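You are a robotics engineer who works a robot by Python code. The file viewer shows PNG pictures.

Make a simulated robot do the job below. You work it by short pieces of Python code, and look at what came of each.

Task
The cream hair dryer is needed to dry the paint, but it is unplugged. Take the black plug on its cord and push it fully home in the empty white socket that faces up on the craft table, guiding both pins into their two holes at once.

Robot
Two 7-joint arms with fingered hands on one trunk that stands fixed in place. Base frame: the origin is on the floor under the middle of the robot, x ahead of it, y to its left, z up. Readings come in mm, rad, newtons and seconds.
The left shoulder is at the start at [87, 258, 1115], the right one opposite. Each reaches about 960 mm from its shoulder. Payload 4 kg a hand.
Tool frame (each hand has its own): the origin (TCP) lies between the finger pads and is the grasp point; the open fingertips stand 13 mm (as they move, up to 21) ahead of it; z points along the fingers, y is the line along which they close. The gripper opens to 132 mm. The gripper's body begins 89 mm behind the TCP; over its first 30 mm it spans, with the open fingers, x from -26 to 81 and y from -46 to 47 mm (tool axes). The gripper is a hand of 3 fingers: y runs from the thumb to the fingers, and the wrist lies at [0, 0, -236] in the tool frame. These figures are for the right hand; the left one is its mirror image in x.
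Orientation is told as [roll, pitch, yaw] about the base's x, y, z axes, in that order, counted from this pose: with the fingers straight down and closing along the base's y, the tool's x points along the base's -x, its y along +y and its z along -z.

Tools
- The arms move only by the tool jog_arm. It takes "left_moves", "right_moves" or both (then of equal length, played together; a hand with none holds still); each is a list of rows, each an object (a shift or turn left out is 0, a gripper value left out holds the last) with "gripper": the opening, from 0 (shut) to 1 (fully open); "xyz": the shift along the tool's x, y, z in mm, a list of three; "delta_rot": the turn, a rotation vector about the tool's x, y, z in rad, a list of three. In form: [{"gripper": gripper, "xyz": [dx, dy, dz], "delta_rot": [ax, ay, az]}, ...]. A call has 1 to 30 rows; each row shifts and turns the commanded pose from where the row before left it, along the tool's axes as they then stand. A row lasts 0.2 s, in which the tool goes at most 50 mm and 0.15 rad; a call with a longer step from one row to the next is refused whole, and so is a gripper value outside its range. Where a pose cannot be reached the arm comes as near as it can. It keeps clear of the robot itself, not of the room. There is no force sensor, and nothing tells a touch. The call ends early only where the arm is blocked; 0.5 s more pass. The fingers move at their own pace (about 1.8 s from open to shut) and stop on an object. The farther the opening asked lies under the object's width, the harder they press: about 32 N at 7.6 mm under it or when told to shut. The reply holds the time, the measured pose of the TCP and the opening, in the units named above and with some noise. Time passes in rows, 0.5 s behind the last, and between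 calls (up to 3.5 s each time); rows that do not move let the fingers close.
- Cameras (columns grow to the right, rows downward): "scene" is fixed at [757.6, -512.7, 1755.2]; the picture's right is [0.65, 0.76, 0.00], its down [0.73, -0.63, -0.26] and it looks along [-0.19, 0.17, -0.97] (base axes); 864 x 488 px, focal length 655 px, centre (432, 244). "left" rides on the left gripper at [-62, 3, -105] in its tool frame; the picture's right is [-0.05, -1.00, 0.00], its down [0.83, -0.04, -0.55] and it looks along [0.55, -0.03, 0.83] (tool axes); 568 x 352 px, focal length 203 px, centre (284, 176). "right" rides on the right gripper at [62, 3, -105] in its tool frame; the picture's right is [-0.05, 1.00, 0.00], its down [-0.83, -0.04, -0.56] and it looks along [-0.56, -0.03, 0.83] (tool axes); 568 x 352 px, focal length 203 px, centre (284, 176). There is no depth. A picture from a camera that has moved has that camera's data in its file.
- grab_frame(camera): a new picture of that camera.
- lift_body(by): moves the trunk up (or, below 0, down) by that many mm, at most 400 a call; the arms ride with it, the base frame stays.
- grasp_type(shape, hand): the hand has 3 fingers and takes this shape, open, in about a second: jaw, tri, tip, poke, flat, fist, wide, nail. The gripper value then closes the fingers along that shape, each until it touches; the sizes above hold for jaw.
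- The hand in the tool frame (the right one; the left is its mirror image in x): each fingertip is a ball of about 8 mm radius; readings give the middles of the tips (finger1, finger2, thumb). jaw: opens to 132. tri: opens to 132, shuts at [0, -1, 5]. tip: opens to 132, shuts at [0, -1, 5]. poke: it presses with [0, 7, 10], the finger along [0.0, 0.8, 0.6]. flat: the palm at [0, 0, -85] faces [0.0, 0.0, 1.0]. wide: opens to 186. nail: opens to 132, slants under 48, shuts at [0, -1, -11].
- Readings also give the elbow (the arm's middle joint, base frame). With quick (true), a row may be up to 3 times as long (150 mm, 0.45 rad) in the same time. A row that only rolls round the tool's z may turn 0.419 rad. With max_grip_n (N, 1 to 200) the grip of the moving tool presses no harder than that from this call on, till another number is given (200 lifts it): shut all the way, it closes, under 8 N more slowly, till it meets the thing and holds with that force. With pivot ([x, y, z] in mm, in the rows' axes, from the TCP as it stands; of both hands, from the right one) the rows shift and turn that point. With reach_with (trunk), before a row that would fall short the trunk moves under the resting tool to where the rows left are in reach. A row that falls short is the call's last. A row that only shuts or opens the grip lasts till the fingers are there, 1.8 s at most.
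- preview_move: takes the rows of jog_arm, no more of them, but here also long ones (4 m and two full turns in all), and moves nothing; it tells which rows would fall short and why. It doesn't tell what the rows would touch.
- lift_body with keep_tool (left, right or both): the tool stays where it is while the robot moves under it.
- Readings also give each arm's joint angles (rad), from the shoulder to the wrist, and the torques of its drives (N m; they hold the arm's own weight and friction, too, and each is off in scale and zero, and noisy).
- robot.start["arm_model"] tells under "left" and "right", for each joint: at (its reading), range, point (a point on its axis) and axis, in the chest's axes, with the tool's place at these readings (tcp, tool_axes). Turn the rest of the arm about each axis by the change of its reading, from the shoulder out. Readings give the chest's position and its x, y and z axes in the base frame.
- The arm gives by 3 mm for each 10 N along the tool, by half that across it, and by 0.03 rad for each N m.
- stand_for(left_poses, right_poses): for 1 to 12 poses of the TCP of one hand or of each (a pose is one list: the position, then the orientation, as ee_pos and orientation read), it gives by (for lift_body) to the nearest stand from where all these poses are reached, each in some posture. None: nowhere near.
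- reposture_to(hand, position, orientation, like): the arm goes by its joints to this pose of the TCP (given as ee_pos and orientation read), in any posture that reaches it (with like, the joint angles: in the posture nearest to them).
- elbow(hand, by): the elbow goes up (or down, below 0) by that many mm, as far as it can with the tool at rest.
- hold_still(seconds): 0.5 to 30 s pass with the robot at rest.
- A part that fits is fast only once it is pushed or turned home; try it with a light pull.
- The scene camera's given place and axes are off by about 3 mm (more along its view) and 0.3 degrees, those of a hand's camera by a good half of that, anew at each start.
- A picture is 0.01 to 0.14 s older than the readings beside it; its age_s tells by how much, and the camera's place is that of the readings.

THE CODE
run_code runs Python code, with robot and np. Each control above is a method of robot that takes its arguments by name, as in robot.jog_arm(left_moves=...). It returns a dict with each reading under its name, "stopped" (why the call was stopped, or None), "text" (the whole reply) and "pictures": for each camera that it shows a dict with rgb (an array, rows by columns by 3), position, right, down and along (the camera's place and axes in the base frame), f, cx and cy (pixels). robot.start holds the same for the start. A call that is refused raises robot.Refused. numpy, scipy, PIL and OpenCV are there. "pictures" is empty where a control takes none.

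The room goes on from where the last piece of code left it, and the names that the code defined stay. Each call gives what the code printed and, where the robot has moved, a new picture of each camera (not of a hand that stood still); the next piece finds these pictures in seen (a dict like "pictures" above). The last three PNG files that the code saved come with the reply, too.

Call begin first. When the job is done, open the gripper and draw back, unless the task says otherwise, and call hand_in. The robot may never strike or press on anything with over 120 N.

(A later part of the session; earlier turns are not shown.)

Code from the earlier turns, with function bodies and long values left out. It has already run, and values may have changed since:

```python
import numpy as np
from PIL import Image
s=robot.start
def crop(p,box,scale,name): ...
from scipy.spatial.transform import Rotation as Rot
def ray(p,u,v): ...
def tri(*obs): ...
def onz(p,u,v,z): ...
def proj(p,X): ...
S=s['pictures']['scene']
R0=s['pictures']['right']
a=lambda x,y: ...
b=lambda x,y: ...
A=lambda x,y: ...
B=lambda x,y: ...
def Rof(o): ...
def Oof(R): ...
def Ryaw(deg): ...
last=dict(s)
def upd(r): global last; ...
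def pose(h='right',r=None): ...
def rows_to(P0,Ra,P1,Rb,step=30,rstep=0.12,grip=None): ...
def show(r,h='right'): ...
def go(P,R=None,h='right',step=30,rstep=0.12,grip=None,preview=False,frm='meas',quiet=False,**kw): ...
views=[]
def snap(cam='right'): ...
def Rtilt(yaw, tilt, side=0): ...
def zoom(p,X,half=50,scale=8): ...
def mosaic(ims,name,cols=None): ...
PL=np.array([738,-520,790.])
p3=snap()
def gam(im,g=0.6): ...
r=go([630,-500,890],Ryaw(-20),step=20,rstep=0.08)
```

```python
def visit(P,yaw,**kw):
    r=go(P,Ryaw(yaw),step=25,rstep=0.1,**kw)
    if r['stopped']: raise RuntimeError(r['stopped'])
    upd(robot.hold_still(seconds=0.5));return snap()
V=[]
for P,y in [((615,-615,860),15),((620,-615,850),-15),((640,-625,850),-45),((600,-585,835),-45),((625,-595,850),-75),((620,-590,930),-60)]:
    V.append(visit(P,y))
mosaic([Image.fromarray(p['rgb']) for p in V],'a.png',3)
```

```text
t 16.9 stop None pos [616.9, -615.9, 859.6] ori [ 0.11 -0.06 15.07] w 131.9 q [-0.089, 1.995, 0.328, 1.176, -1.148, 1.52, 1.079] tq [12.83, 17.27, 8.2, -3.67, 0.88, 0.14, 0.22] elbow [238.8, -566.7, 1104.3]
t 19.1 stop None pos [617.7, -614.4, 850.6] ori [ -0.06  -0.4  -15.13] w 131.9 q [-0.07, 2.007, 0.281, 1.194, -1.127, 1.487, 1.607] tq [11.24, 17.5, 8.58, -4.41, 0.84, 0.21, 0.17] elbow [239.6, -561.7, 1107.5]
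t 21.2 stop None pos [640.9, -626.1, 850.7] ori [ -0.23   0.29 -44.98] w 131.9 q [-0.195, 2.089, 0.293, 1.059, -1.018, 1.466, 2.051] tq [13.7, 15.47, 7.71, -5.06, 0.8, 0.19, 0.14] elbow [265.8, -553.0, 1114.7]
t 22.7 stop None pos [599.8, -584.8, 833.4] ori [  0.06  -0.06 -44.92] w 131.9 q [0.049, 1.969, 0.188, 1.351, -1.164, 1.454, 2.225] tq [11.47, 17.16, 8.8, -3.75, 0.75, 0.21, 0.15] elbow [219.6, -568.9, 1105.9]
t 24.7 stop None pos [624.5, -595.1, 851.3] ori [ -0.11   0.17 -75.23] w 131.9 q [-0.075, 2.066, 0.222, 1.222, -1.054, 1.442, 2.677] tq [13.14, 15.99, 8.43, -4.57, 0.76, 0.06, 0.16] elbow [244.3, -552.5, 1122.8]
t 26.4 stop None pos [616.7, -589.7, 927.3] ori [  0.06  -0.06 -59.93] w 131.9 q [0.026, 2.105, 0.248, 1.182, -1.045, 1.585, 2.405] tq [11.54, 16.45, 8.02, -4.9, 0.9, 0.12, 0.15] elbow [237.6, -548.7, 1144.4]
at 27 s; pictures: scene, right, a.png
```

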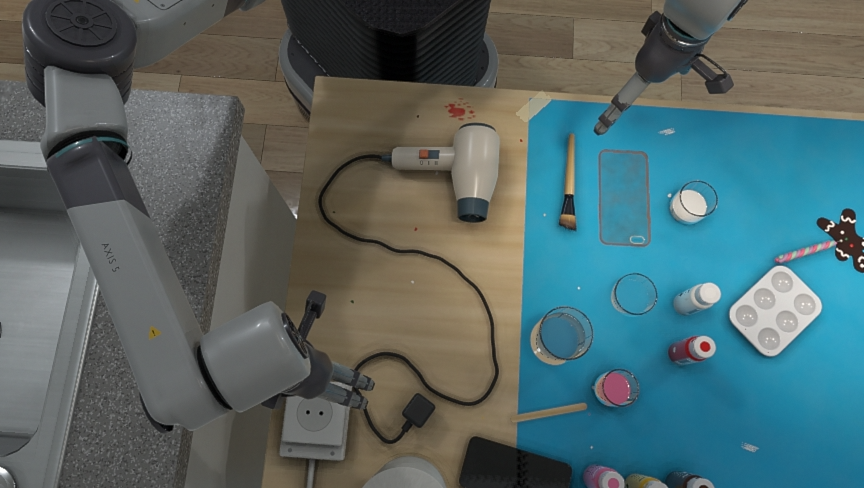

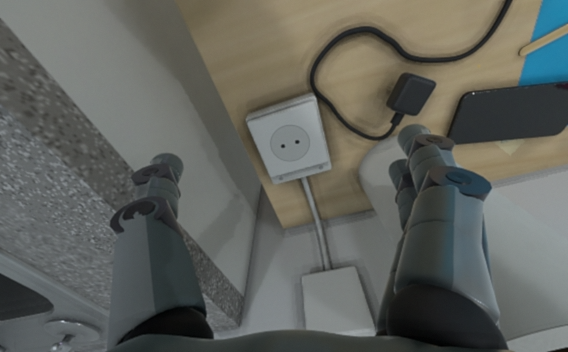

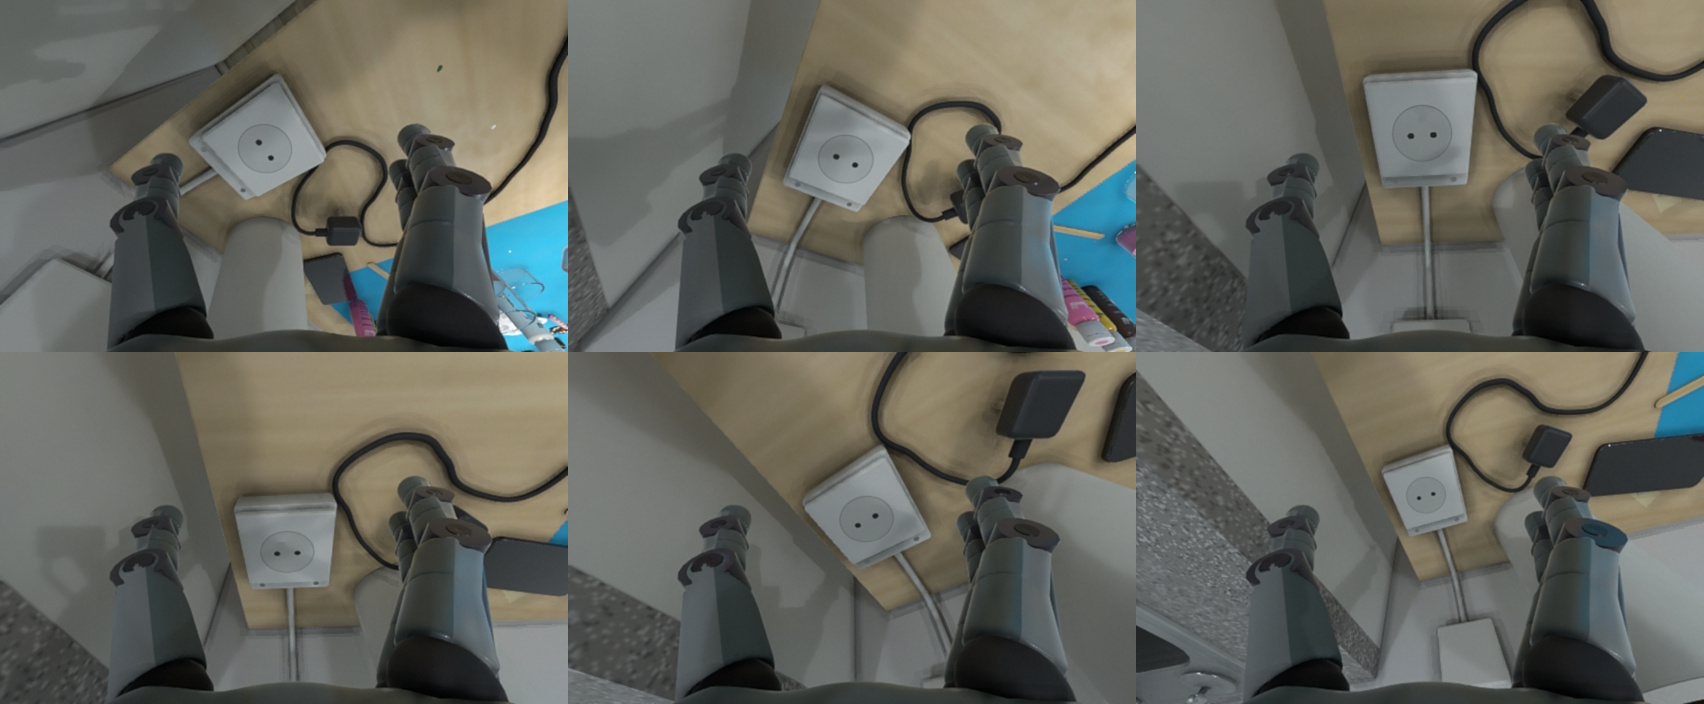

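```python
for P,y in [((670,-450,880),-75),((700,-420,820),-75),((715,-480,850),-78),((690,-490,850),-45)]:
    V.append(visit(P,y))
mosaic([gam(zoom(p,PL,35,10)[0]) for p in V[-4:]],'a.png',2)
```

```text
t 28.8 stop None pos [673.9, -451.0, 882.0] ori [ -0.23  -0.06 -75.06] w 131.9 q [-0.187, 2.299, 0.363, 1.319, -0.909, 1.405, 2.923] tq [15.84, 10.07, 8.07, -5.15, 0.89, -0.04, 0.2] elbow [297.4, -503.5, 1166.6]
t 30.3 stop None pos [699.0, -420.4, 816.9] ori [  0.    -0.23 -75.4 ] w 131.9 q [-0.34, 2.367, 0.379, 1.311, -0.873, 1.262, 2.969] tq [17.23, 8.53, 7.61, -6.06, 0.88, 0.02, 0.17] elbow [329.9, -484.2, 1152.0]
t 31.8 stop None pos [714.7, -479.6, 852.5] ori [  0.     0.06 -77.52] w 131.9 q [-0.363, 2.347, 0.391, 1.115, -0.846, 1.375, 2.848] tq [17.7, 9.98, 6.26, -6.21, 0.97, 0.07, 0.19] elbow [335.2, -490.5, 1144.5]
t 33.9 stop None pos [689.7, -488.7, 850.1] ori [  0.4   -0.06 -44.86] w 131.9 q [-0.298, 2.255, 0.408, 1.21, -0.942, 1.386, 2.316] tq [15.67, 11.1, 7.56, -5.57, 0.92, 0.14, 0.26] elbow [310.5, -514.8, 1139.1]
at 34 s; pictures: scene, right, a.png
```

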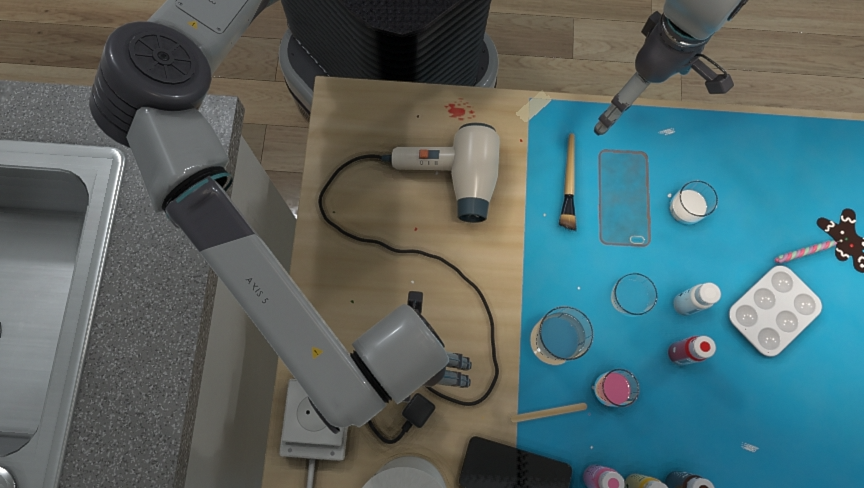

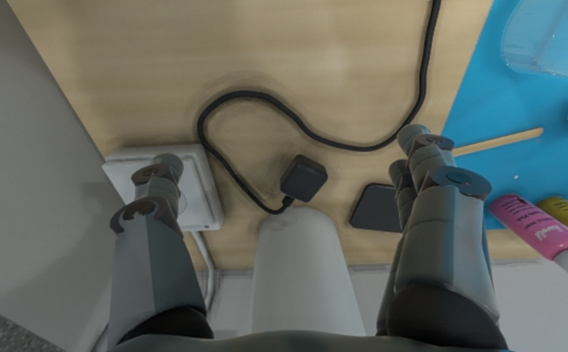

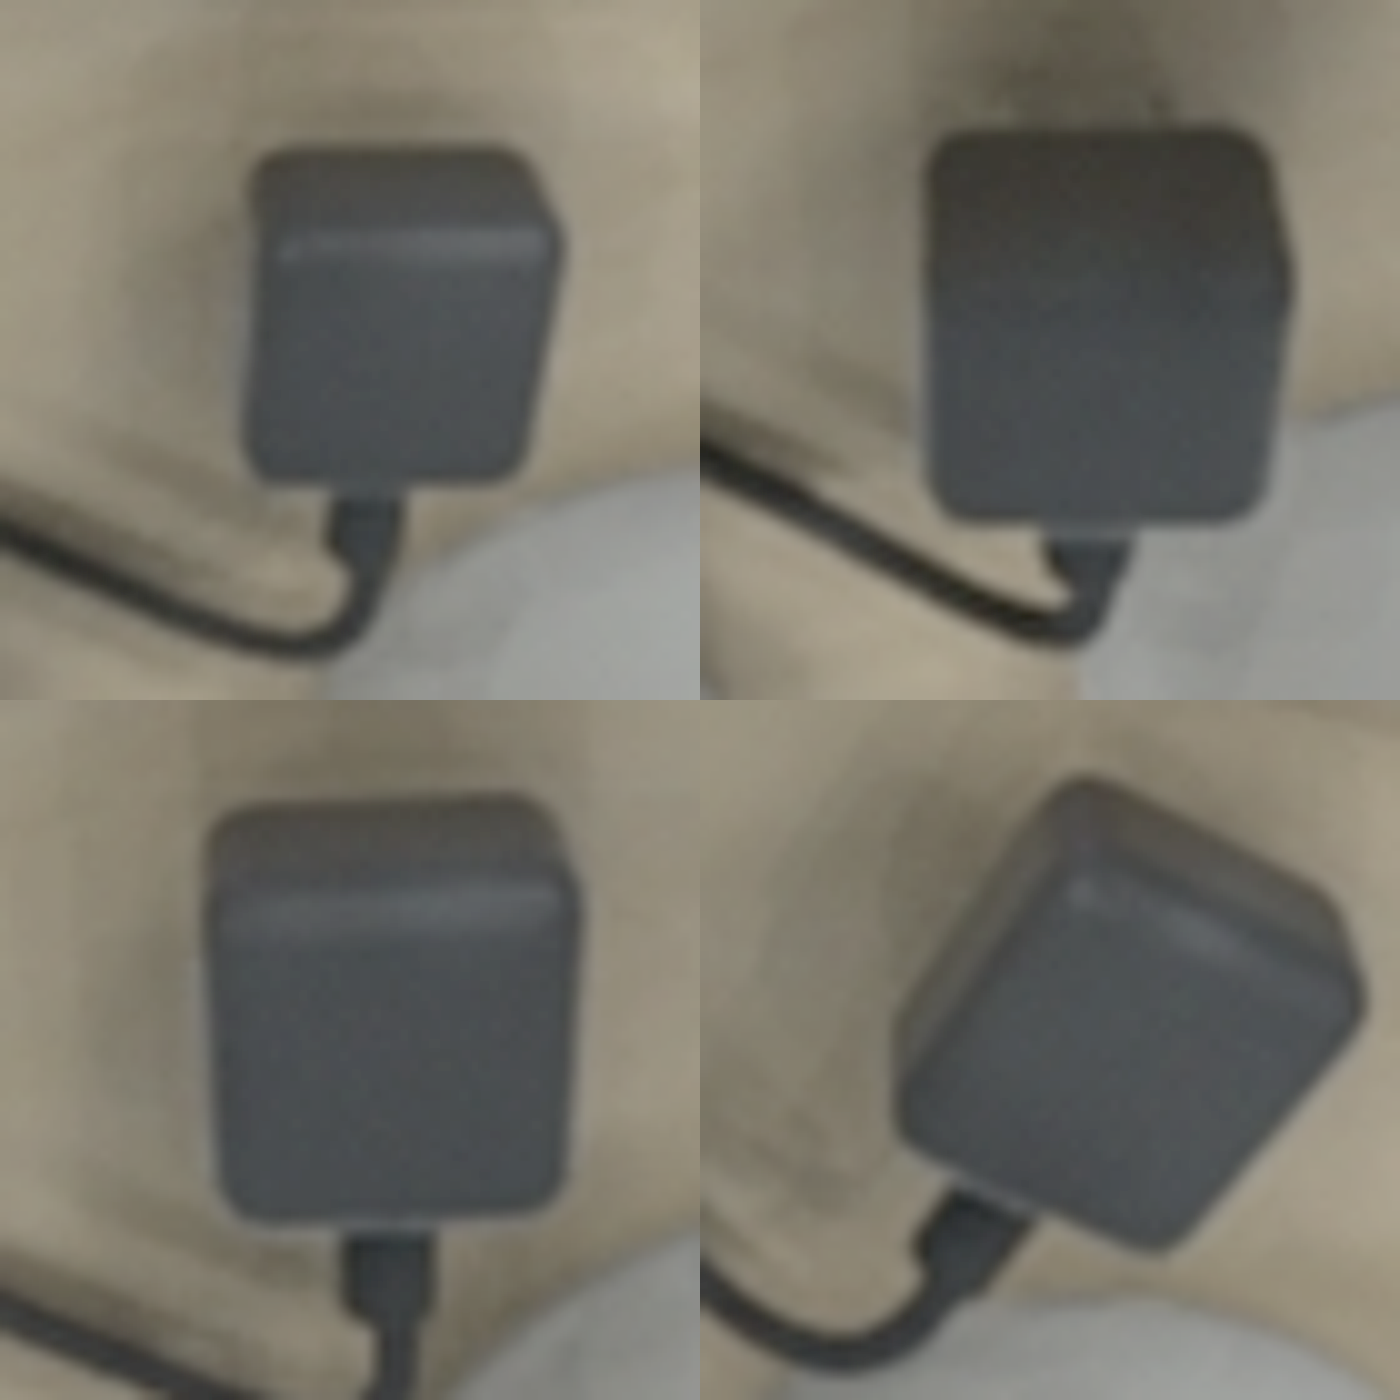

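```python
import cv2
from scipy import ndimage as ndi
from scipy.optimize import least_squares
allv=[dict(R0,r=s)]+[p for p in views]
print(len(allv))
def gray(p): return p['rgb'].astype(float).mean(2)
def blob(p,uv,search=5,rad=4,sign=-1,chan=None):
    g=gray(p) if chan is None else p['rgb'][...,chan].astype(float)
    u,v=uv
    if not(12<u<g.shape[1]-12 and 12<v<g.shape[0]-12): return None
    dog=sign*(ndi.gaussian_filter(g,1.0)-ndi.gaussian_filter(g,4))
    iu,iv=int(u),int(v)
    w=dog[iv-search:iv+search+1,iu-search:iu+search+1]
    j=np.unravel_index(w.argmax(),w.shape);c=np.array([iu-search+j[1],iv-search+j[0]],float)
    yy,xx=np.mgrid[:g.shape[0],:g.shape[1]]
    for it in range(4):
        rr=np.hypot(xx-c[0],yy-c[1])
        bg=np.median(g[(rr>rad)&(rr<rad+2)]);sd=np.std(g[(rr>rad)&(rr<rad+2)])
        d=sign*(g-bg)*(rr<=rad);m=d.max()
        if m<=0: return None
        wt=np.clip(d-0.25*m,0,None)
        c=np.array([(wt*xx).sum(),(wt*yy).sum()])/wt.sum()
    return c+0.5,m,sd
pts={'h1':np.array([637.6,-636.5,798]),'h2':np.array([650.6,-623.1,798]),'s1':np.array([660.9,-688.9,787]),'s2':np.array([703.2,-646.2,787]),'dg':np.array([546.7,-490,766.]),'dw':np.array([583.7,-401.3,766.])}
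ims=[]
for i,p in enumerate(allv):
    im=np.ascontiguousarray(cv2.resize(p['rgb'],None,fx=1,fy=1))
    out=[]
    for n,X in pts.items():
        uv=proj(p,X);dist=(X-p['position'])@p['along']
        if dist<=0: continue
        out.append((n,uv.round(0)))
    print(i,out)
mosaic([Image.fromarray(p['rgb']) for p in allv],'a.png',4)
```

```text
17
0 [('h1', array([260., 208.])), ('h2', array([267., 212.])), ('s1', array([240., 213.])), ('s2', array([260., 225.])), ('dg', array([327., 162.])), ('dw', array([367., 175.]))]
1 [('h1', array([247., 170.])), ('h2', array([257., 170.])), ('s1', array([242., 189.])), ('s2', array([270., 188.])), ('dg', array([258.,  70.])), ('dw', array([313.,  39.]))]
2 [('h1', array([240., 204.])), ('h2', array([252., 203.])), ('s1', array([235., 223.])), ('s2', array([269., 222.])), ('dg', array([252.,  80.])), ('dw', array([328.,  39.]))]
3 [('h1', array([236., 199.])), ('h2', array([253., 198.])), ('s1', array([230., 226.])), ('s2', array([275., 224.])), ('dg', array([256.,   6.])), ('dw', array([380., -72.]))]
4 [('h1', array([121., 194.])), ('h2', array([144., 202.])), ('s1', array([ 99., 214.])), ('s2', array([160., 235.])), ('dg', array([255.,  20.])), ('dw', array([392.,  49.]))]
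5 [('h1', array([46., 71.])), ('h2', array([88., 86.])), ('s1', array([21., 90.])), ('s2', array([122., 121.])), ('dg', array([ 270., -460.])), ('dw', array([ 532., -162.]))]
6 [('h1', array([176., 171.])), ('h2', array([193., 175.])), ('s1', array([159., 193.])), ('s2', array([206., 206.])), ('dg', array([257.,  17.])), ('dw', array([365.,  16.]))]
7 [('h1', array([254., 144.])), ('h2', array([266., 159.])), ('s1', array([198., 150.])), ('s2', array([239., 191.])), ('dg', array([442.,  65.])), ('dw', array([497., 127.]))]
8 [('h1', array([264., 159.])), ('h2', array([283., 167.])), ('s1', array([226., 186.])), ('s2', array([278., 206.])), ('dg', array([429., -41.])), ('dw', array([566., -24.]))]
9 [('h1', array([270., 140.])), ('h2', array([293., 139.])), ('s1', array([256., 185.])), ('s2', array([314., 182.])), ('dg', array([ 322., -199.])), ('dw', array([ 554., -393.]))]
10 [('h1', array([274., 206.])), ('h2', array([294., 205.])), ('s1', array([260., 236.])), ('s2', array([314., 234.])), ('dg', array([320., -46.])), ('dw', array([ 511., -170.]))]
11 [('h1', array([288., 177.])), ('h2', array([305., 167.])), ('s1', array([297., 212.])), ('s2', array([347., 189.])), ('dg', array([196., -68.])), ('dw', array([ 284., -360.]))]
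12 [('h1', array([281., 148.])), ('h2', array([295., 144.])), ('s1', array([279., 180.])), ('s2', array([319., 169.])), ('dg', array([263., -34.])), ('dw', array([ 355., -150.]))]
13 [('h1', array([231., 242.])), ('h2', array([241., 238.])), ('s1', array([244., 259.])), ('s2', array([275., 246.])), ('dg', array([163., 123.])), ('dw', array([196.,  37.]))]
14 [('h1', array([198., 298.])), ('h2', array([208., 293.])), ('s1', array([218., 309.])), ('s2', array([251., 297.])), ('dg', array([102., 173.])), ('dw', array([123.,  77.]))]
15 [('h1', array([199., 245.])), ('h2', array([210., 239.])), ('s1', array([221., 264.])), ('s2', array([254., 248.])), ('dg', array([ 99., 102.])), ('dw', array([114., -20.]))]
16 [('h1', array([147., 203.])), ('h2', array([165., 202.])), ('s1', array([154., 232.])), ('s2', array([203., 229.])), ('dg', array([123., -16.])), ('dw', array([ 244., -114.]))]
at 34 s; pictures: none, as the robot has not moved
```

```python
hm=np.zeros((352,568),np.uint8)
cv2.fillPoly(hm,[np.array([(150,152),(182,152),(186,175),(182,215),(200,270),(214,325),(378,325),(380,280),(398,225),(386,165),(396,155),(396,125),(425,120),(456,140),(458,165),(493,178),(490,215),(500,310),(515,352),(104,352),(114,240),(108,212),(130,195),(129,172)]).astype(np.int32)],0)
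cv2.fillPoly(hm,[np.array([(150,152),(182,152),(186,175),(182,215),(200,270),(214,325),(214,352),(104,352),(114,240),(108,212),(130,195),(129,172)]).astype(np.int32)],1)
cv2.fillPoly(hm,[np.array([(378,352),(378,325),(380,280),(398,225),(386,165),(396,155),(396,125),(425,120),(456,140),(458,165),(493,178),(490,215),(500,310),(515,352)]).astype(np.int32)],1)
hm[328:]=1
hmd=ndi.binary_dilation(hm,iterations=8)
def camM(p): return np.stack([p['right'],p['down'],p['along']],1)
def orth(M): U,_,Vt=np.linalg.svd(M);return U@Vt
def corr(p,c,e=None):
    M=orth(camM(p));q=dict(p)
    pos=p['position']+M@c[:3];M2=M@Rot.from_rotvec(c[3:6]).as_matrix()
    if e is not None:
        pos=pos+e[:3];M2=Rot.from_rotvec(e[3:6]).as_matrix()@M2
    q['position']=pos;q['right'],q['down'],q['along']=M2.T
    if len(c)>6:q['f']=p['f']*(1+c[6])
    return q
def collect(c,search):
    obs=[]
    for i,p in enumerate(allv):
        q=corr(p,c)
        for n,X in pts.items():
            uv=proj(q,X);dist=(X-q['position'])@q['along']
            if dist<=0 or not(13<uv[0]<555 and 13<uv[1]<339) or hmd[int(uv[1]),int(uv[0])]: continue
            if n[0]=='s' and (i<7 or i>12): continue
            rad=max(2.5,(3.2 if n[0]!='d' else 4)*203/dist+1.3)
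            sr=min(search,max(2,int(9*203/dist)-1)) if n[0]=='h' else search
            bl=blob(p,uv,sr,rad,1 if n=='dw' else -1,chan=2 if n=='dw' else None)
            if bl is not None: obs.append((i,n,bl[0],bl[1],bl[2],bl[0]-uv))
    return obs
names=list(pts)
def fit(obs,usef=False):
    nv=len(allv)
    def unpack(x): return x[:7],x[7:7+3*len(names)].reshape(-1,3),x[7+3*len(names):].reshape(nv,6)
    def res(x):
        c,X,E=unpack(x);Q=[corr(p,c,E[i]) for i,p in enumerate(allv)]
        r=[(proj(Q[i],X[names.index(n)])-uv)/(0.15 if n[0]=='h' else 0.35) for i,n,uv,*_ in obs]
        return np.concatenate(r+[c[:3]/2,c[3:6]/0.004,[c[6]/(0.02 if usef else 1e-5)],(E[:,:3]/0.35).ravel(),(E[:,3:]/0.0015).ravel()])
    x0=np.concatenate([np.zeros(7),np.array([pts[n] for n in names]).ravel(),np.zeros(6*nv)])
    o=least_squares(res,x0,loss='soft_l1',x_scale='jac')
    cov=np.linalg.inv(o.jac.T@o.jac)
    return unpack(o.x),o,np.sqrt(np.diag(cov))
obs=collect(np.zeros(7),6)
for o in obs: print(o[0],o[1],o[2],round(o[3]),round(o[4],1),o[5])
```

```text
0 h1 [262.43 207.93] 63 3.7 [ 2.1 -0.2]
0 h2 [268.97 212.  ] 51 3.1 [ 2.03 -0.19]
0 dg [328.79 162.48] 49 1.9 [1.88 0.16]
0 dw [368.43 174.99] 45 2.3 [ 1.51 -0.3 ]
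1 h1 [250.05 169.97] 59 0.8 [ 2.94 -0.2 ]
1 h2 [259.64 169.39] 87 1.2 [ 3.01 -0.16]
1 dg [262.47  70.73] 60 2.4 [4.77 0.33]
1 dw [317.86  39.5 ] 67 1.6 [4.43 0.21]
2 h1 [241.68 201.54] 101 0.8 [ 2.06 -2.01]
2 h2 [253.82 201.05] 77 0.8 [ 2.24 -1.85]
2 dg [256.2   79.55] 82 1.6 [ 4.31 -0.43]
2 dw [330.37  38.28] 78 1.6 [ 2.78 -0.23]
3 h1 [239.51 195.35] 91 1.6 [ 3.19 -3.42]
3 h2 [256.29 194.79] 91 1.6 [ 3.32 -3.09]
4 h1 [128.24 192.26] 95 1.4 [ 6.78 -1.5 ]
4 dg [264.15  24.93] 81 1.2 [8.74 4.75]
4 dw [395.53  50.84] 82 2.2 [3.63 2.29]
5 h1 [55.11 65.28] 92 13.3 [ 9.45 -5.29]
5 h2 [96.56 81.48] 98 6.0 [ 8.96 -4.43]
6 dg [263.74  19.6 ] 75 4.8 [6.85 2.83]
6 dw [369.25  17.75] 81 2.4 [3.94 1.76]
7 h1 [258.91 142.5 ] 99 3.2 [ 5.   -1.17]
7 h2 [270.92 157.97] 113 1.5 [ 4.42 -1.06]
7 s1 [192.3  150.13] 10 14.7 [-5.83 -0.07]
7 s2 [243.1  190.23] 59 8.4 [ 4.31 -1.12]
7 dg [439.74  68.36] 81 1.6 [-2.26  3.17]
7 dw [493.65 126.96] 71 2.0 [-3.32  0.22]
8 h1 [268.28 156.7 ] 92 7.2 [ 4.13 -2.14]
8 h2 [287.11 165.05] 123 2.3 [ 3.98 -1.87]
8 s1 [229.99 183.79] 43 10.7 [ 4.36 -2.26]
8 s2 [281.39 204.36] 62 11.7 [ 3.48 -1.59]
9 h1 [274.91 136.09] 93 1.1 [ 4.44 -3.96]
9 h2 [297.44 135.  ] 93 1.0 [ 4.63 -3.65]
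9 s1 [254.15 179.25] 21 12.5 [-1.65 -5.88]
9 s2 [317.04 178.34] 33 10.9 [ 2.62 -4.09]
10 h1 [277.15 201.75] 83 2.7 [ 3.09 -4.59]
10 h2 [297.43 200.98] 99 5.0 [ 3.15 -4.36]
10 s1 [262.5  233.14] 47 11.4 [ 2.64 -3.  ]
10 s2 [316.27 231.63] 61 19.7 [ 2.48 -2.49]
11 h1 [289.95 173.43] 91 1.0 [ 2.23 -3.21]
11 h2 [307.39 163.94] 91 1.3 [ 2.48 -3.22]
11 s1 [299.04 208.83] 28 13.7 [ 1.55 -3.35]
11 s2 [348.28 186.61] 47 10.8 [ 1.51 -2.55]
12 h1 [283.02 146.21] 104 1.0 [ 2.42 -2.11]
12 h2 [297.26 141.97] 102 1.3 [ 2.6  -1.92]
12 s1 [280.93 177.54] 35 10.5 [ 1.86 -2.84]
12 s2 [320.31 166.51] 40 12.1 [ 1.23 -2.84]
13 h1 [232.96 239.24] 95 0.9 [ 2.44 -3.17]
13 h2 [243.29 234.38] 110 1.4 [ 2.71 -3.17]
13 dg [169.69 119.09] 70 1.4 [ 6.43 -4.31]
13 dw [202.1   32.67] 81 1.7 [ 6.61 -4.67]
14 dg [112.73 167.12] 70 0.9 [10.25 -5.72]
14 dw [137.06  74.76] 10 15.1 [13.74 -2.05]
15 h2 [213.22 234.71] 104 3.2 [ 3.21 -4.04]
15 dg [108.29  97.72] 70 1.3 [ 9.28 -4.63]
at 34 s; pictures: none, as the robot has not moved
```

```python
ob=[o for o in obs if o[4]<8 and o[1][0]!='s' ]+[o for o in obs if o[1][0]=='s' and o[0] in(8,10,11,12)]
(c,X,E),o,sd=fit(ob)
for n,x in zip(names,X): pts[n]=x
obs=collect(c,2)
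ob=[o for o in obs if o[3]>25]
for usef in(True,False):
    (c,X,E),o,sd=fit(ob,usef)
    print('c',c[:3],np.degrees(c[3:6]),c[6]*100,'sd',sd[:3],np.degrees(sd[3:6]),sd[6]*100,'cost',o.cost,len(ob))
    for k,(n,x) in enumerate(zip(names,X)): print(n,x,sd[7+3*k:10+3*k])
    print('pitch',np.linalg.norm(X[1]-X[0]),np.degrees(np.arctan2(*(X[1]-X[0])[1::-1])),np.degrees(np.arctan2(*(X[3]-X[2])[1::-1])))
for n,x in zip(names,X): pts[n]=x
for i,n,uv,*_ in ob: print(i,n,proj(corr(allv[i],c,E[i]),pts[n])-uv,proj(corr(allv[i],c),pts[n])-uv)
print(np.c_[E[:,:3],np.degrees(E[:,3:])])
```

```text
c [-1.42 -0.24  0.27] [ 0.24 -0.06  0.11] 0.02826018728908606 sd [0.53 0.79 0.82] [0.12 0.1  0.11] 0.36525518784893857 cost 32.60835963828103 55
h1 [ 637.76 -634.36  792.4 ] [0.35 0.36 1.01]
h2 [ 651.26 -620.9   792.42] [0.35 0.34 1.  ]
s1 [ 659.67 -685.19  783.26] [0.69 0.8  1.58]
s2 [ 702.19 -643.34  784.01] [0.97 0.65 1.5 ]
dg [ 548.69 -486.52  757.78] [0.49 0.46 1.05]
dw [ 585.59 -396.65  757.62] [0.53 0.53 1.1 ]
pitch 19.060136618608205 44.908662925895406 44.545004688523015
c [-1.42 -0.22  0.3 ] [ 0.24 -0.06  0.11] 2.120971715978503e-07 sd [0.53 0.75 0.71] [0.11 0.09 0.11] 0.000999996408723145 cost 32.61135565969809 55
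h1 [ 637.76 -634.36  792.42] [0.35 0.35 0.97]
h2 [ 651.26 -620.9   792.44] [0.35 0.34 0.96]
s1 [ 659.67 -685.2   783.28] [0.69 0.79 1.57]
s2 [ 702.19 -643.35  784.02] [0.96 0.65 1.49]
dg [ 548.68 -486.52  757.8 ] [0.48 0.45 1.03]
dw [ 585.59 -396.64  757.64] [0.53 0.52 1.08]
pitch 19.05972095660551 44.90782442858639 44.54366951750478
0 h1 [-0.02 -0.09] [-0.02 -0.46]
0 h2 [0.01 0.05] [ 0.01 -0.33]
0 dg [-0.09 -0.12] [-0.09 -0.5 ]
0 dw [ 0.12 -0.01] [ 0.12 -0.39]
1 h1 [-0.04 -0.15] [-0.91 -0.92]
1 h2 [ 0.02 -0.07] [-0.85 -0.85]
1 dg [-0.04  0.34] [-1.1  -0.64]
1 dw [-0.2   0.28] [-1.24 -0.76]
2 h1 [0.03 0.08] [0.58 0.01]
2 h2 [-0.02  0.05] [ 0.55 -0.02]
2 dg [ 0.05 -0.25] [ 0.72 -0.61]
2 dw [ 0.35 -0.41] [ 1.29 -0.97]
3 h1 [0.02 0.09] [0.4 0.4]
3 h2 [ 0.02 -0.05] [0.4  0.26]
4 dg [ 0.27 -0.01] [ 0.29 -0.36]
4 dw [-0.25 -0.14] [-0.26 -0.49]
5 h1 [-0.01 -0.04] [0.06 0.07]
5 h2 [0.02 0.05] [0.08 0.16]
6 h2 [ 0.02 -0.08] [ 0.08 -0.28]
6 dg [-0.08  0.09] [-0.04  0.1 ]
6 dw [-0.05  0.12] [-0.17  0.19]
7 h1 [-0.04 -0.02] [-0.24  0.31]
7 h2 [-0.03 -0.  ] [-0.2   0.33]
7 s1 [-0.21  0.61] [-0.47  0.97]
7 s2 [ 0.45 -0.02] [0.3  0.34]
7 dg [-0.07 -0.03] [0.   0.04]
7 dw [0.29 0.04] [0.53 0.14]
8 h1 [ 0.05 -0.  ] [ 0.4  -0.24]
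8 h2 [-0.07  0.03] [ 0.25 -0.21]
8 s1 [ 0.34 -0.22] [ 0.69 -0.46]
8 s2 [-0.02 -0.1 ] [ 0.27 -0.34]
9 h1 [0.03 0.01] [-0.52  0.8 ]
9 h2 [-0.14 -0.01] [-0.71  0.78]
9 s2 [0.52 0.52] [0.03 1.19]
10 h1 [0.02 0.09] [0.51 0.54]
10 h2 [0.05 0.07] [0.52 0.52]
10 s1 [-0.03 -0.93] [ 0.4  -0.56]
10 s2 [-0.29 -0.57] [ 0.12 -0.18]
11 h1 [ 0.03 -0.09] [ 0.04 -0.79]
11 h2 [ 0.06 -0.03] [ 0.08 -0.74]
11 s1 [-0.41  0.26] [-0.43 -0.36]
11 s2 [-0.41  0.13] [-0.41 -0.5 ]
12 h1 [-0.05 -0.02] [-0.27 -0.09]
12 h2 [-0.04 -0.08] [-0.26 -0.15]
12 s1 [0.11 0.24] [-0.09  0.19]
12 s2 [0.37 0.93] [0.17 0.87]
13 h1 [-0.04 -0.01] [-0.16  0.27]
13 h2 [-0.02 -0.03] [-0.15  0.26]
13 dg [-0.02  0.2 ] [0.03 0.61]
13 dw [0.21 0.17] [0.3  0.85]
14 dg [-0.13 -0.  ] [-0.92 -0.32]
14 dw [-0.01 -0.09] [-0.86 -0.71]
15 h1 [0.02 0.05] [0.08 0.5 ]
15 h2 [-0.01 -0.  ] [0.05 0.44]
15 dg [ 0.02 -0.03] [0.15 0.5 ]
[[-0.12 -0.   -0.07  0.    0.09  0.  ]
 [-0.21 -0.09 -0.3   0.    0.3  -0.05]
 [ 0.09  0.67  0.45  0.06 -0.05  0.04]
 [ 0.28  0.02  0.07 -0.01 -0.05  0.04]
 [-0.12  0.06 -0.18  0.    0.03  0.01]
 [ 0.02  0.03  0.04  0.   -0.01  0.  ]
 [ 0.02 -0.04 -0.33  0.01  0.01 -0.02]
 [ 0.06 -0.2   0.41  0.   -0.03  0.04]
 [ 0.02  0.16 -0.18  0.05  0.02  0.01]
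 [-0.   -0.52  0.16 -0.09 -0.02 -0.  ]
 [ 0.54 -0.06  0.08  0.   -0.03  0.01]
 [-0.03  0.39 -0.2   0.07  0.01 -0.03]
 [-0.18  0.01  0.04 -0.01  0.03 -0.01]
 [-0.   -0.35 -0.12 -0.05 -0.01 -0.03]
 [-0.22  0.2   0.09  0.02  0.05 -0.05]
 [ 0.08 -0.12  0.14 -0.07 -0.01  0.02]
 [ 0.    0.    0.    0.    0.    0.  ]]
at 34 s; pictures: none, as the robot has not moved
```

```python
CAL=c.copy()
Q=[corr(p,CAL,E[i]) for i,p in enumerate(allv)]
from scipy.spatial import ConvexHull
# plug frame: X along pin line, Y away from the cord, Z up; origin at body centre
sph=np.array([[np.cos(t)*np.cos(e),np.sin(t)*np.cos(e),np.sin(e)] for t in np.linspace(0,2*np.pi,48,endpoint=False) for e in np.linspace(-np.pi/2,np.pi/2,25)])
def boxpts(dim):
    a_,b_,h_,r_=dim
    return np.where(sph>=0,1,-1)*(np.array([a_,b_,h_])-r_)+sph*r_
def sil(q,C,Rm,dim,n=90):
    W=boxpts(dim)@Rm.T+C;uv=proj(q,W);H=ConvexHull(uv);v=uv[H.vertices];Wv=W[H.vertices]
    v=np.vstack([v,v[:1]]);Wv=np.vstack([Wv,Wv[:1]]);d=np.r_[0,np.cumsum(np.linalg.norm(np.diff(v,axis=0),axis=1))]
    n=int(d[-1]/1.5)
    t=np.linspace(0,d[-1],n,endpoint=False);P=np.c_[np.interp(t,d,v[:,0]),np.interp(t,d,v[:,1])]
    W3=np.stack([np.interp(t,d,Wv[:,k]) for k in range(3)],1)
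    T=np.roll(P,-1,0)-np.roll(P,1,0);T/=np.linalg.norm(T,axis=1)[:,None];N=np.c_[T[:,1],-T[:,0]]
    if ((P-P.mean(0))*N).sum()<0:N=-N
    return P,N,(W3-C)@Rm
def edges(q,C,Rm,dim,mask=None,sr=3,minc=25):
    g=gray(q);P,N,L=sil(q,C,Rm,dim);out=[];t=np.arange(-sr-2,sr+2.01,0.25)
    for p_,n_,l in zip(P,N,L):
        if not(6<p_[0]<562 and 6<p_[1]<346):continue
        if mask is not None and mask[int(p_[1]),int(p_[0])]:continue
        if l[1]<-dim[1]+3 and abs(l[0])<8: continue
        xy=p_[None]+t[:,None]*n_-0.5
        pr=ndi.map_coordinates(g,[xy[:,1],xy[:,0]],order=3,mode='nearest')
        gr=np.gradient(pr);gr[:8]=0;gr[-8:]=0;k=gr.argmax()
        if k<=8 or k>=len(t)-9: continue
        lo,hi=pr[k-8],pr[k+8]
        if hi-lo<minc or lo>70: continue
        mid=(lo+hi)/2;seg=pr[k-8:k+9];j=np.argmax(seg>mid)
        tt=t[k-8+j-1]+0.25*(mid-seg[j-1])/(seg[j]-seg[j-1])
        out.append(p_+tt*n_)
    return np.array(out).reshape(-1,2)
def raydist(q,uv,C,Rm,dim):
    d=q['along'][None]+q['right'][None]*((uv[:,:1]-q['cx'])/q['f'])+q['down'][None]*((uv[:,1:]-q['cy'])/q['f'])
    d/=np.linalg.norm(d,axis=1)[:,None];o=(q['position']-C)@Rm;d=d@Rm
    hb=np.array(dim[:3])-dim[3]
    t0=-(d@o);lo=t0-40;hi=t0+40
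    def f(t):
        z=np.abs(o+d*t[:,None])-hb
        return np.linalg.norm(np.maximum(z,0),axis=1)+np.minimum(z.max(1),0)-dim[3]
    for _ in range(45):
        m1=lo+(hi-lo)*0.382;m2=lo+(hi-lo)*0.618;k=f(m1)<f(m2)
        hi=np.where(k,m2,hi);lo=np.where(k,lo,m1)
    return f((lo+hi)/2)*q['f']/t0
x=np.r_[738,-517,787,0,0,np.radians(11),17,19,10,3.5,0]
use=[3,4,5,6,7,9,11,12,13,14,15,16]
hm4=ndi.binary_dilation(hm,iterations=3)
for it,sr in enumerate([5,4,3,2,2]):
    Rm=Rot.from_euler('xyz',x[3:6]).as_matrix()
    ED={i:edges(Q[i],x[:3],Rm,x[6:10],hm4,sr) for i in use}
    def res(x):
        Rm=Rot.from_euler('xyz',x[3:6]).as_matrix()
        return np.concatenate([raydist(Q[i],e,x[:3],Rm,x[6:10])-x[10] for i,e in ED.items() if len(e)]+[[x[10]*3]])
    o=least_squares(res,x,loss='soft_l1',f_scale=0.3,x_scale=[1,1,1,.03,.03,.03,1,1,1,1,1],diff_step=None);x=o.x
    print(x[:3],np.degrees(x[3:6]),x[6:],np.median(np.abs(o.fun)),len(o.fun))
plug=x.copy();Rp=Rot.from_euler('xyz',x[3:6]).as_matrix();Cp=x[:3].copy();DIM=x[6:10].copy()
from PIL import ImageDraw
def overlay(q,C,Rm,dim,half=35,sc=6,extra=None,pins=True,e=None,g=0.6,ctr=None):
    im,(u0,v0)=zoom(q,C if ctr is None else ctr,half,sc);im=gam(im,g);d=ImageDraw.Draw(im)
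    T=lambda uv:[(float((u-u0)*sc),float((v-v0)*sc)) for u,v in np.atleast_2d(uv)]
    P,_,_=sil(q,C,Rm,dim)
    for pt in T(P): d.ellipse([pt[0]-1,pt[1]-1,pt[0]+1,pt[1]+1],fill=(0,255,0))
    if pins:
        for sx in(-9.5,9.5):
            d.line(T(proj(q,np.array([[sx,0,-dim[2]],[sx,0,-dim[2]-19]])@Rm.T+C)),fill=(255,0,0))
    if extra is not None:
        for pt in T(proj(q,extra)): d.ellipse([pt[0]-3,pt[1]-3,pt[0]+3,pt[1]+3],outline=(0,255,255))
    if e is not None:
        for pt in T(e): d.ellipse([pt[0]-1,pt[1]-1,pt[0]+1,pt[1]+1],fill=(255,0,255))
    return im
mosaic([overlay(Q[i],Cp,Rp,DIM) for i in use],'a.png',4)
```

```text
[ 738.34 -514.29  788.89] [ 0.66 -1.11 12.66] [17.28 19.38 11.49  5.16 -0.06] 0.19029291559769845 870
[ 738.26 -514.21  789.  ] [ 0.45 -1.   12.46] [17.49 19.7  11.8   5.67 -0.21] 0.1967503519790781 967
[ 738.27 -514.21  788.99] [ 0.41 -0.96 12.46] [17.52 19.72 11.82  5.7  -0.23] 0.200400676071362 973
[ 738.27 -514.21  788.98] [ 0.45 -0.97 12.49] [17.54 19.74 11.84  5.71 -0.25] 0.19656708763043976 968
[ 738.27 -514.21  788.98] [ 0.44 -0.97 12.49] [17.54 19.74 11.84  5.71 -0.25] 0.19671106634350288 969
at 34 s; pictures: a.png
```

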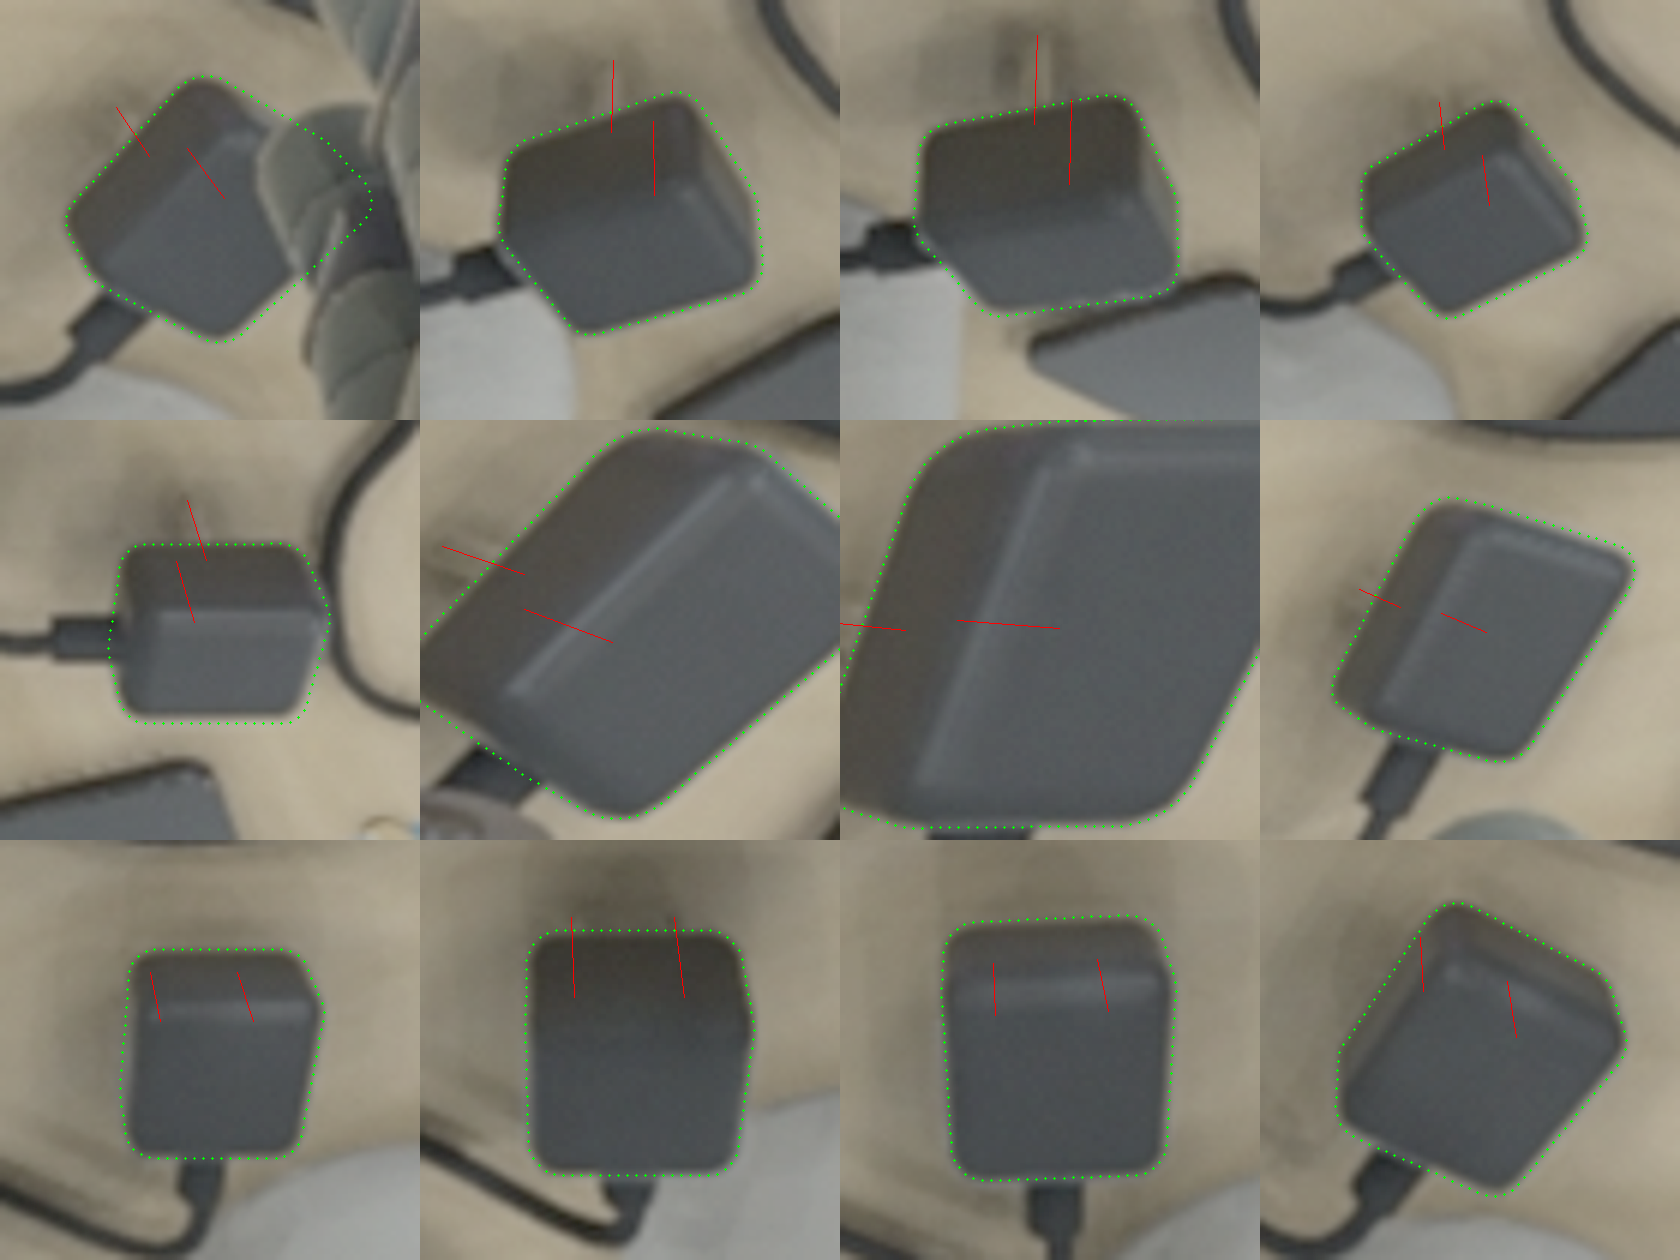

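```python
def grip(g,n=1,**kw):
    r=upd(robot.jog_arm(right_moves=[{'gripper':g}]*n,**kw));print(r['stopped'],r['right_width'],r['right_fingertips'],r['right_ee_pos']);return r
grip(33/132);pg33=snap()
grip(62/132)
go([730,-505,860],Ryaw(-77.5),step=20,rstep=0.1)
upd(robot.hold_still(seconds=0.5));pa=snap()
mosaic([Image.fromarray(pg33['rgb'])],'a.png')
```

```text
None 33.2 [[12.5, 22.5, 5.2], [-11.9, 22.4, 5.0], [-0.3, -25.2, 4.1]] [689.9, -488.5, 850.1]
None 61.3 [[12.2, 38.3, 5.6], [-11.7, 37.9, 5.3], [0.2, -39.7, 3.6]] [689.9, -488.5, 850.1]
t 39.2 stop None pos [731.8, -505.2, 859.6] ori [ -0.11  -0.06 -77.86] w 61.4 q [-0.433, 2.379, 0.4, 0.967, -0.808, 1.417, 2.765] tq [19.17, 8.79, 5.92, -6.26, 0.7, 0.01, 0.25] elbow [348.3, -483.7, 1135.8]
at 40 s; pictures: scene, right, a.png
```

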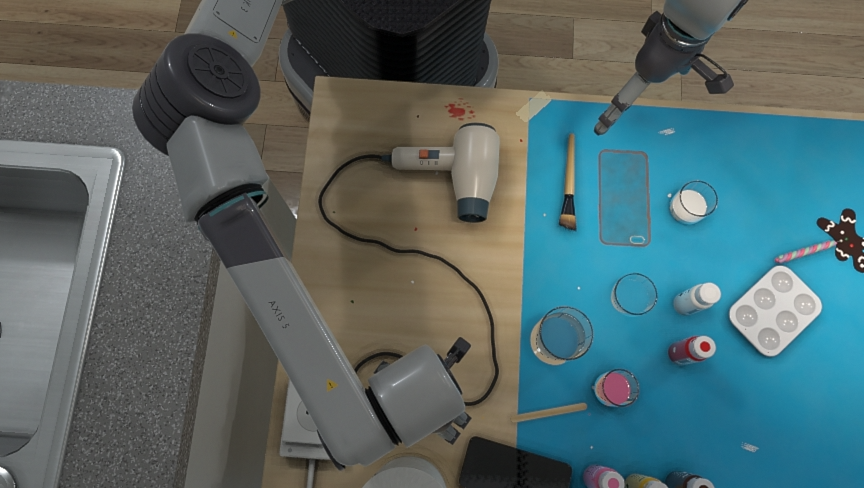

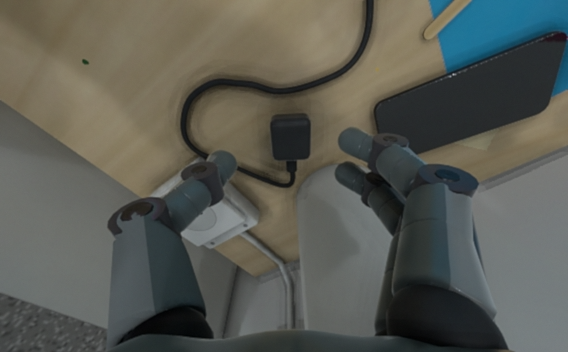

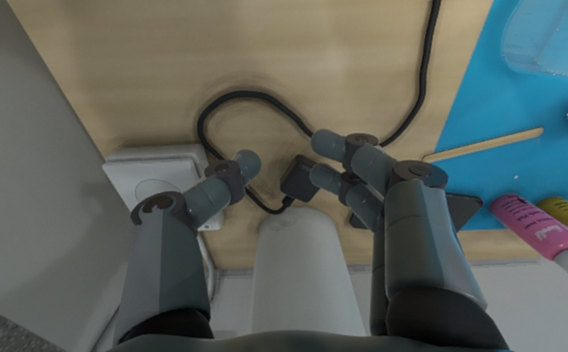

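```python
sc=robot.grab_frame(camera='scene')['pictures']['scene']
def draw_tool(p,P,R,box,scale,ptsT):
    im=Image.fromarray(p['rgb']).crop(box);im=gam(im.resize((im.width*scale,im.height*scale),Image.BICUBIC));d=ImageDraw.Draw(im)
    for t in ptsT:
        u,v=proj(p,P+R@np.array(t,float));u=(u-box[0])*scale;v=(v-box[1])*scale
        d.ellipse([u-3,v-3,u+3,v+3],fill=(255,0,0));d.text((u+4,v),str(t),fill=(255,255,0))
    return im
P0,Rs=pose('right',s)
T=[(x_,0,z_) for x_ in(0,-40,-70) for z_ in(-100,-140,-180,-236)]
im1=draw_tool(S,P0,Rs,(60,100,260,270),5,T)
# roll outline check
im=Image.fromarray(views[0]['rgb']).resize((568*2,352*2),Image.BICUBIC);d=ImageDraw.Draw(im)
im2=Image.fromarray(sc['rgb']).crop((300,320,500,488)).resize((1000,840),Image.BICUBIC);d2=ImageDraw.Draw(im2)
th=np.linspace(0,2*np.pi,60)
for z in(758,990):
    Cc=np.c_[820+54*np.cos(th),-603+54*np.sin(th),z+0*th]
    for u,v in proj(Q[1],Cc): d.ellipse([2*u-1,2*v-1,2*u+1,2*v+1],fill=(255,0,0))
    for u,v in proj(sc,Cc): u=(u-300)*5;v=(v-320)*5;d2.ellipse([u-2,v-2,u+2,v+2],fill=(255,0,0))
im1.save('a.png');im.save('b.png');im2.save('c.png')
```

```text
at 40 s; pictures: a.png, b.png, c.png
```

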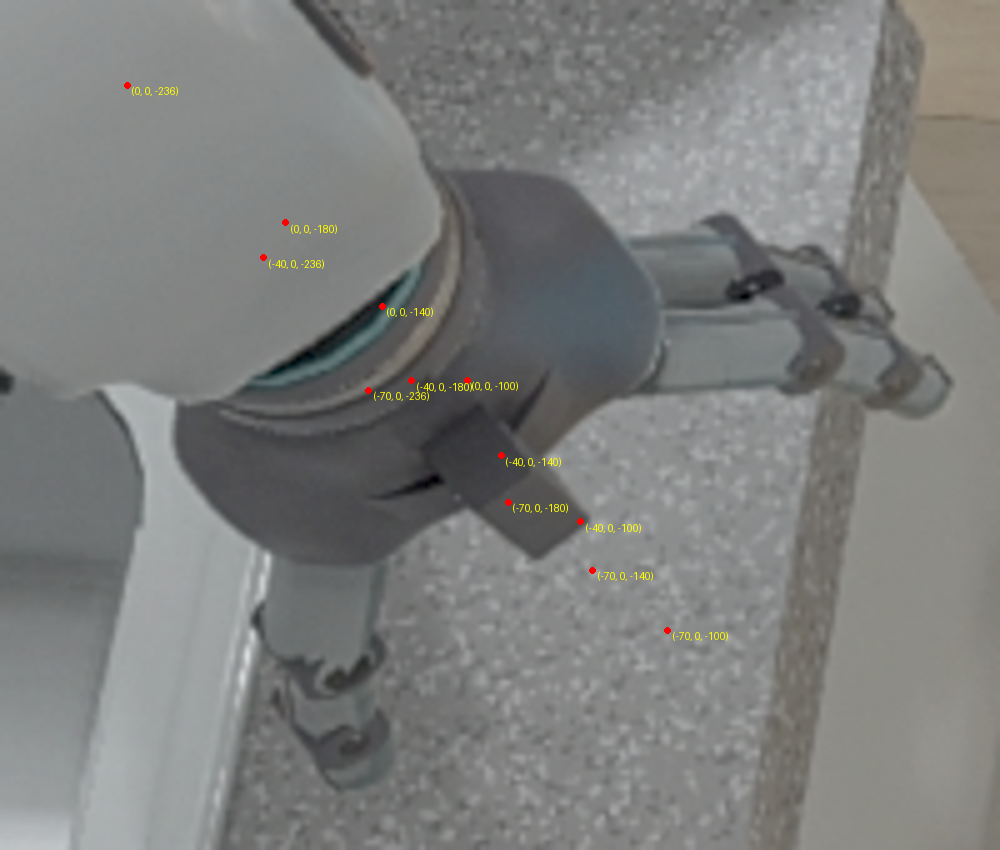

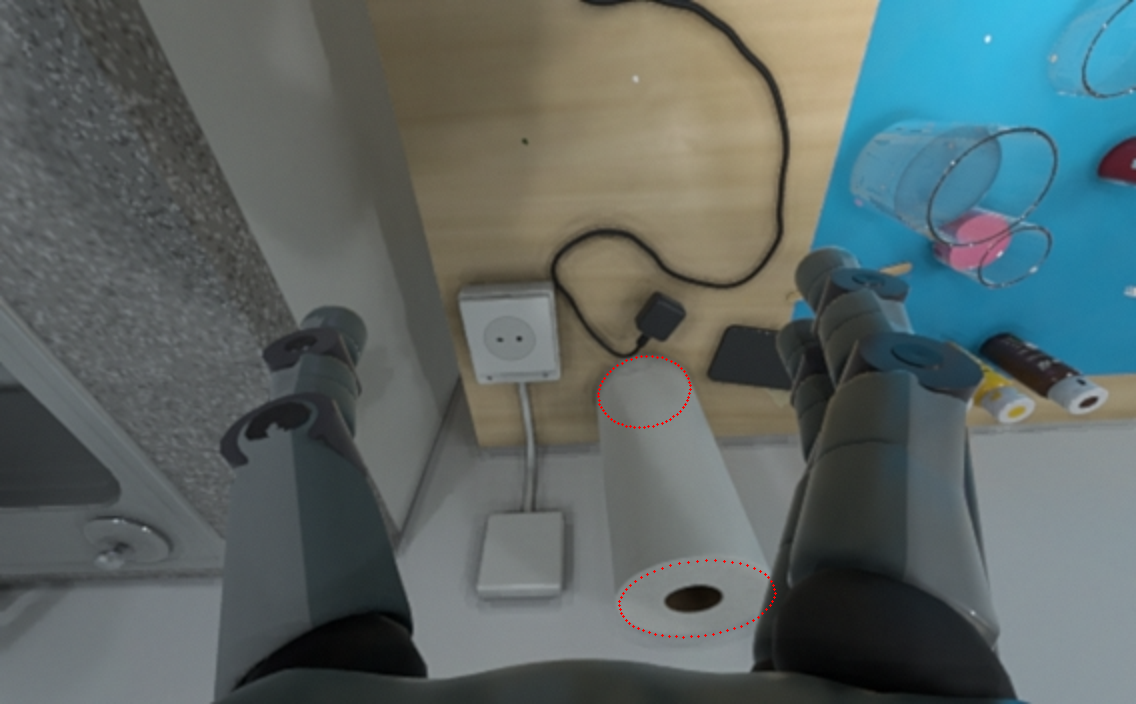

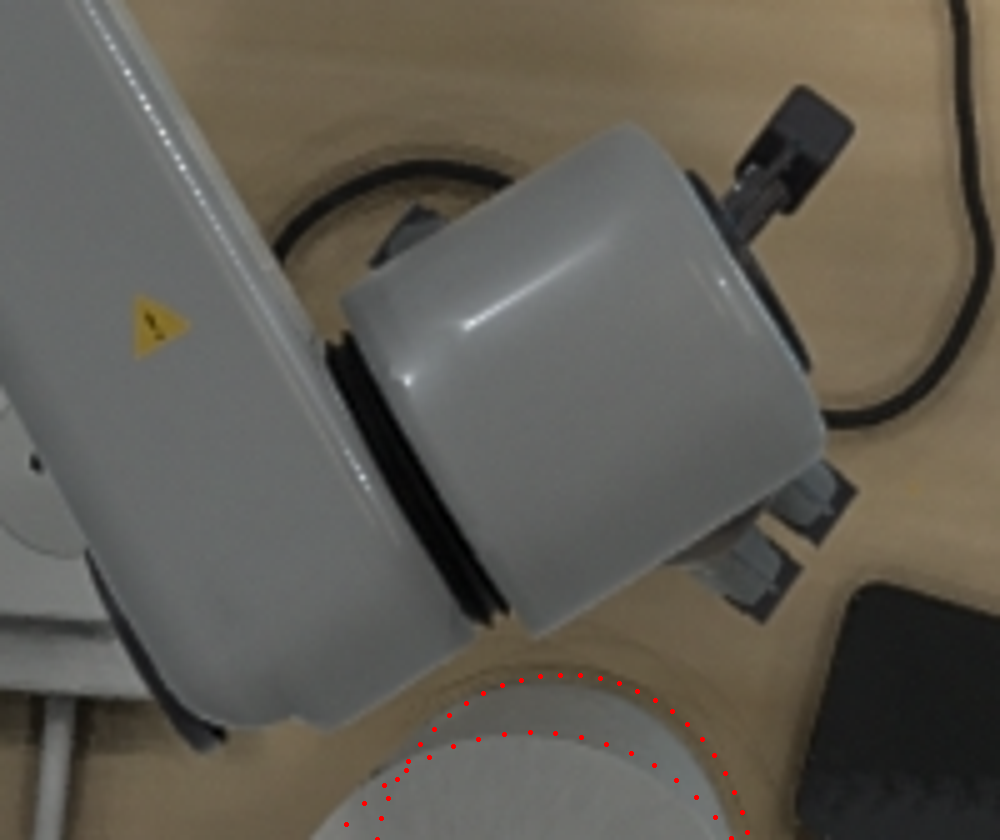

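```python
def servo(P,R,tol=0.4,n=3,step=15):
    for k in range(n):
        r=go(P,R,step=step,rstep=0.08,quiet=True)
        if r['stopped']: print('STOP',r['stopped']);break
        Pm,Rm=pose();e=np.array(P)-Pm;er=np.degrees(Rot.from_matrix(R@Rm.T).as_rotvec())
        print('  err',e,er)
        if np.linalg.norm(e)<tol and np.linalg.norm(er)<0.3:break
    return r
Rg=Ryaw(-77.5);Pg=Cp+Rg@np.array([0,1.2,0]);Pg[2]=792.5
servo(Pg+[0,0,35],Rg)
upd(robot.hold_still(seconds=0.5));pa=corr(snap(),CAL);show(last)
overlay(pa,Cp,Rp,DIM,half=70,sc=6).save('a.png')
```

```text
err [1.94 0.65 0.  ] [ 0.14 -0.09  0.08]
  err [-2.06 -1.35 -0.5 ] [ 0.14 -0.09  0.08]
  err [-0.16  0.95  0.7 ] [-0.3   0.28 -0.44]
t 42.6 stop None pos [739.5, -514.6, 826.5] ori [  0.11   0.23 -77.29] w 61.4 q [-0.508, 2.379, 0.398, 0.929, -0.784, 1.368, 2.724] tq [18.93, 8.79, 5.79, -6.66, 0.78, 0.06, 0.2] elbow [359.0, -482.6, 1121.6]
at 43 s; pictures: scene, right, a.png
```

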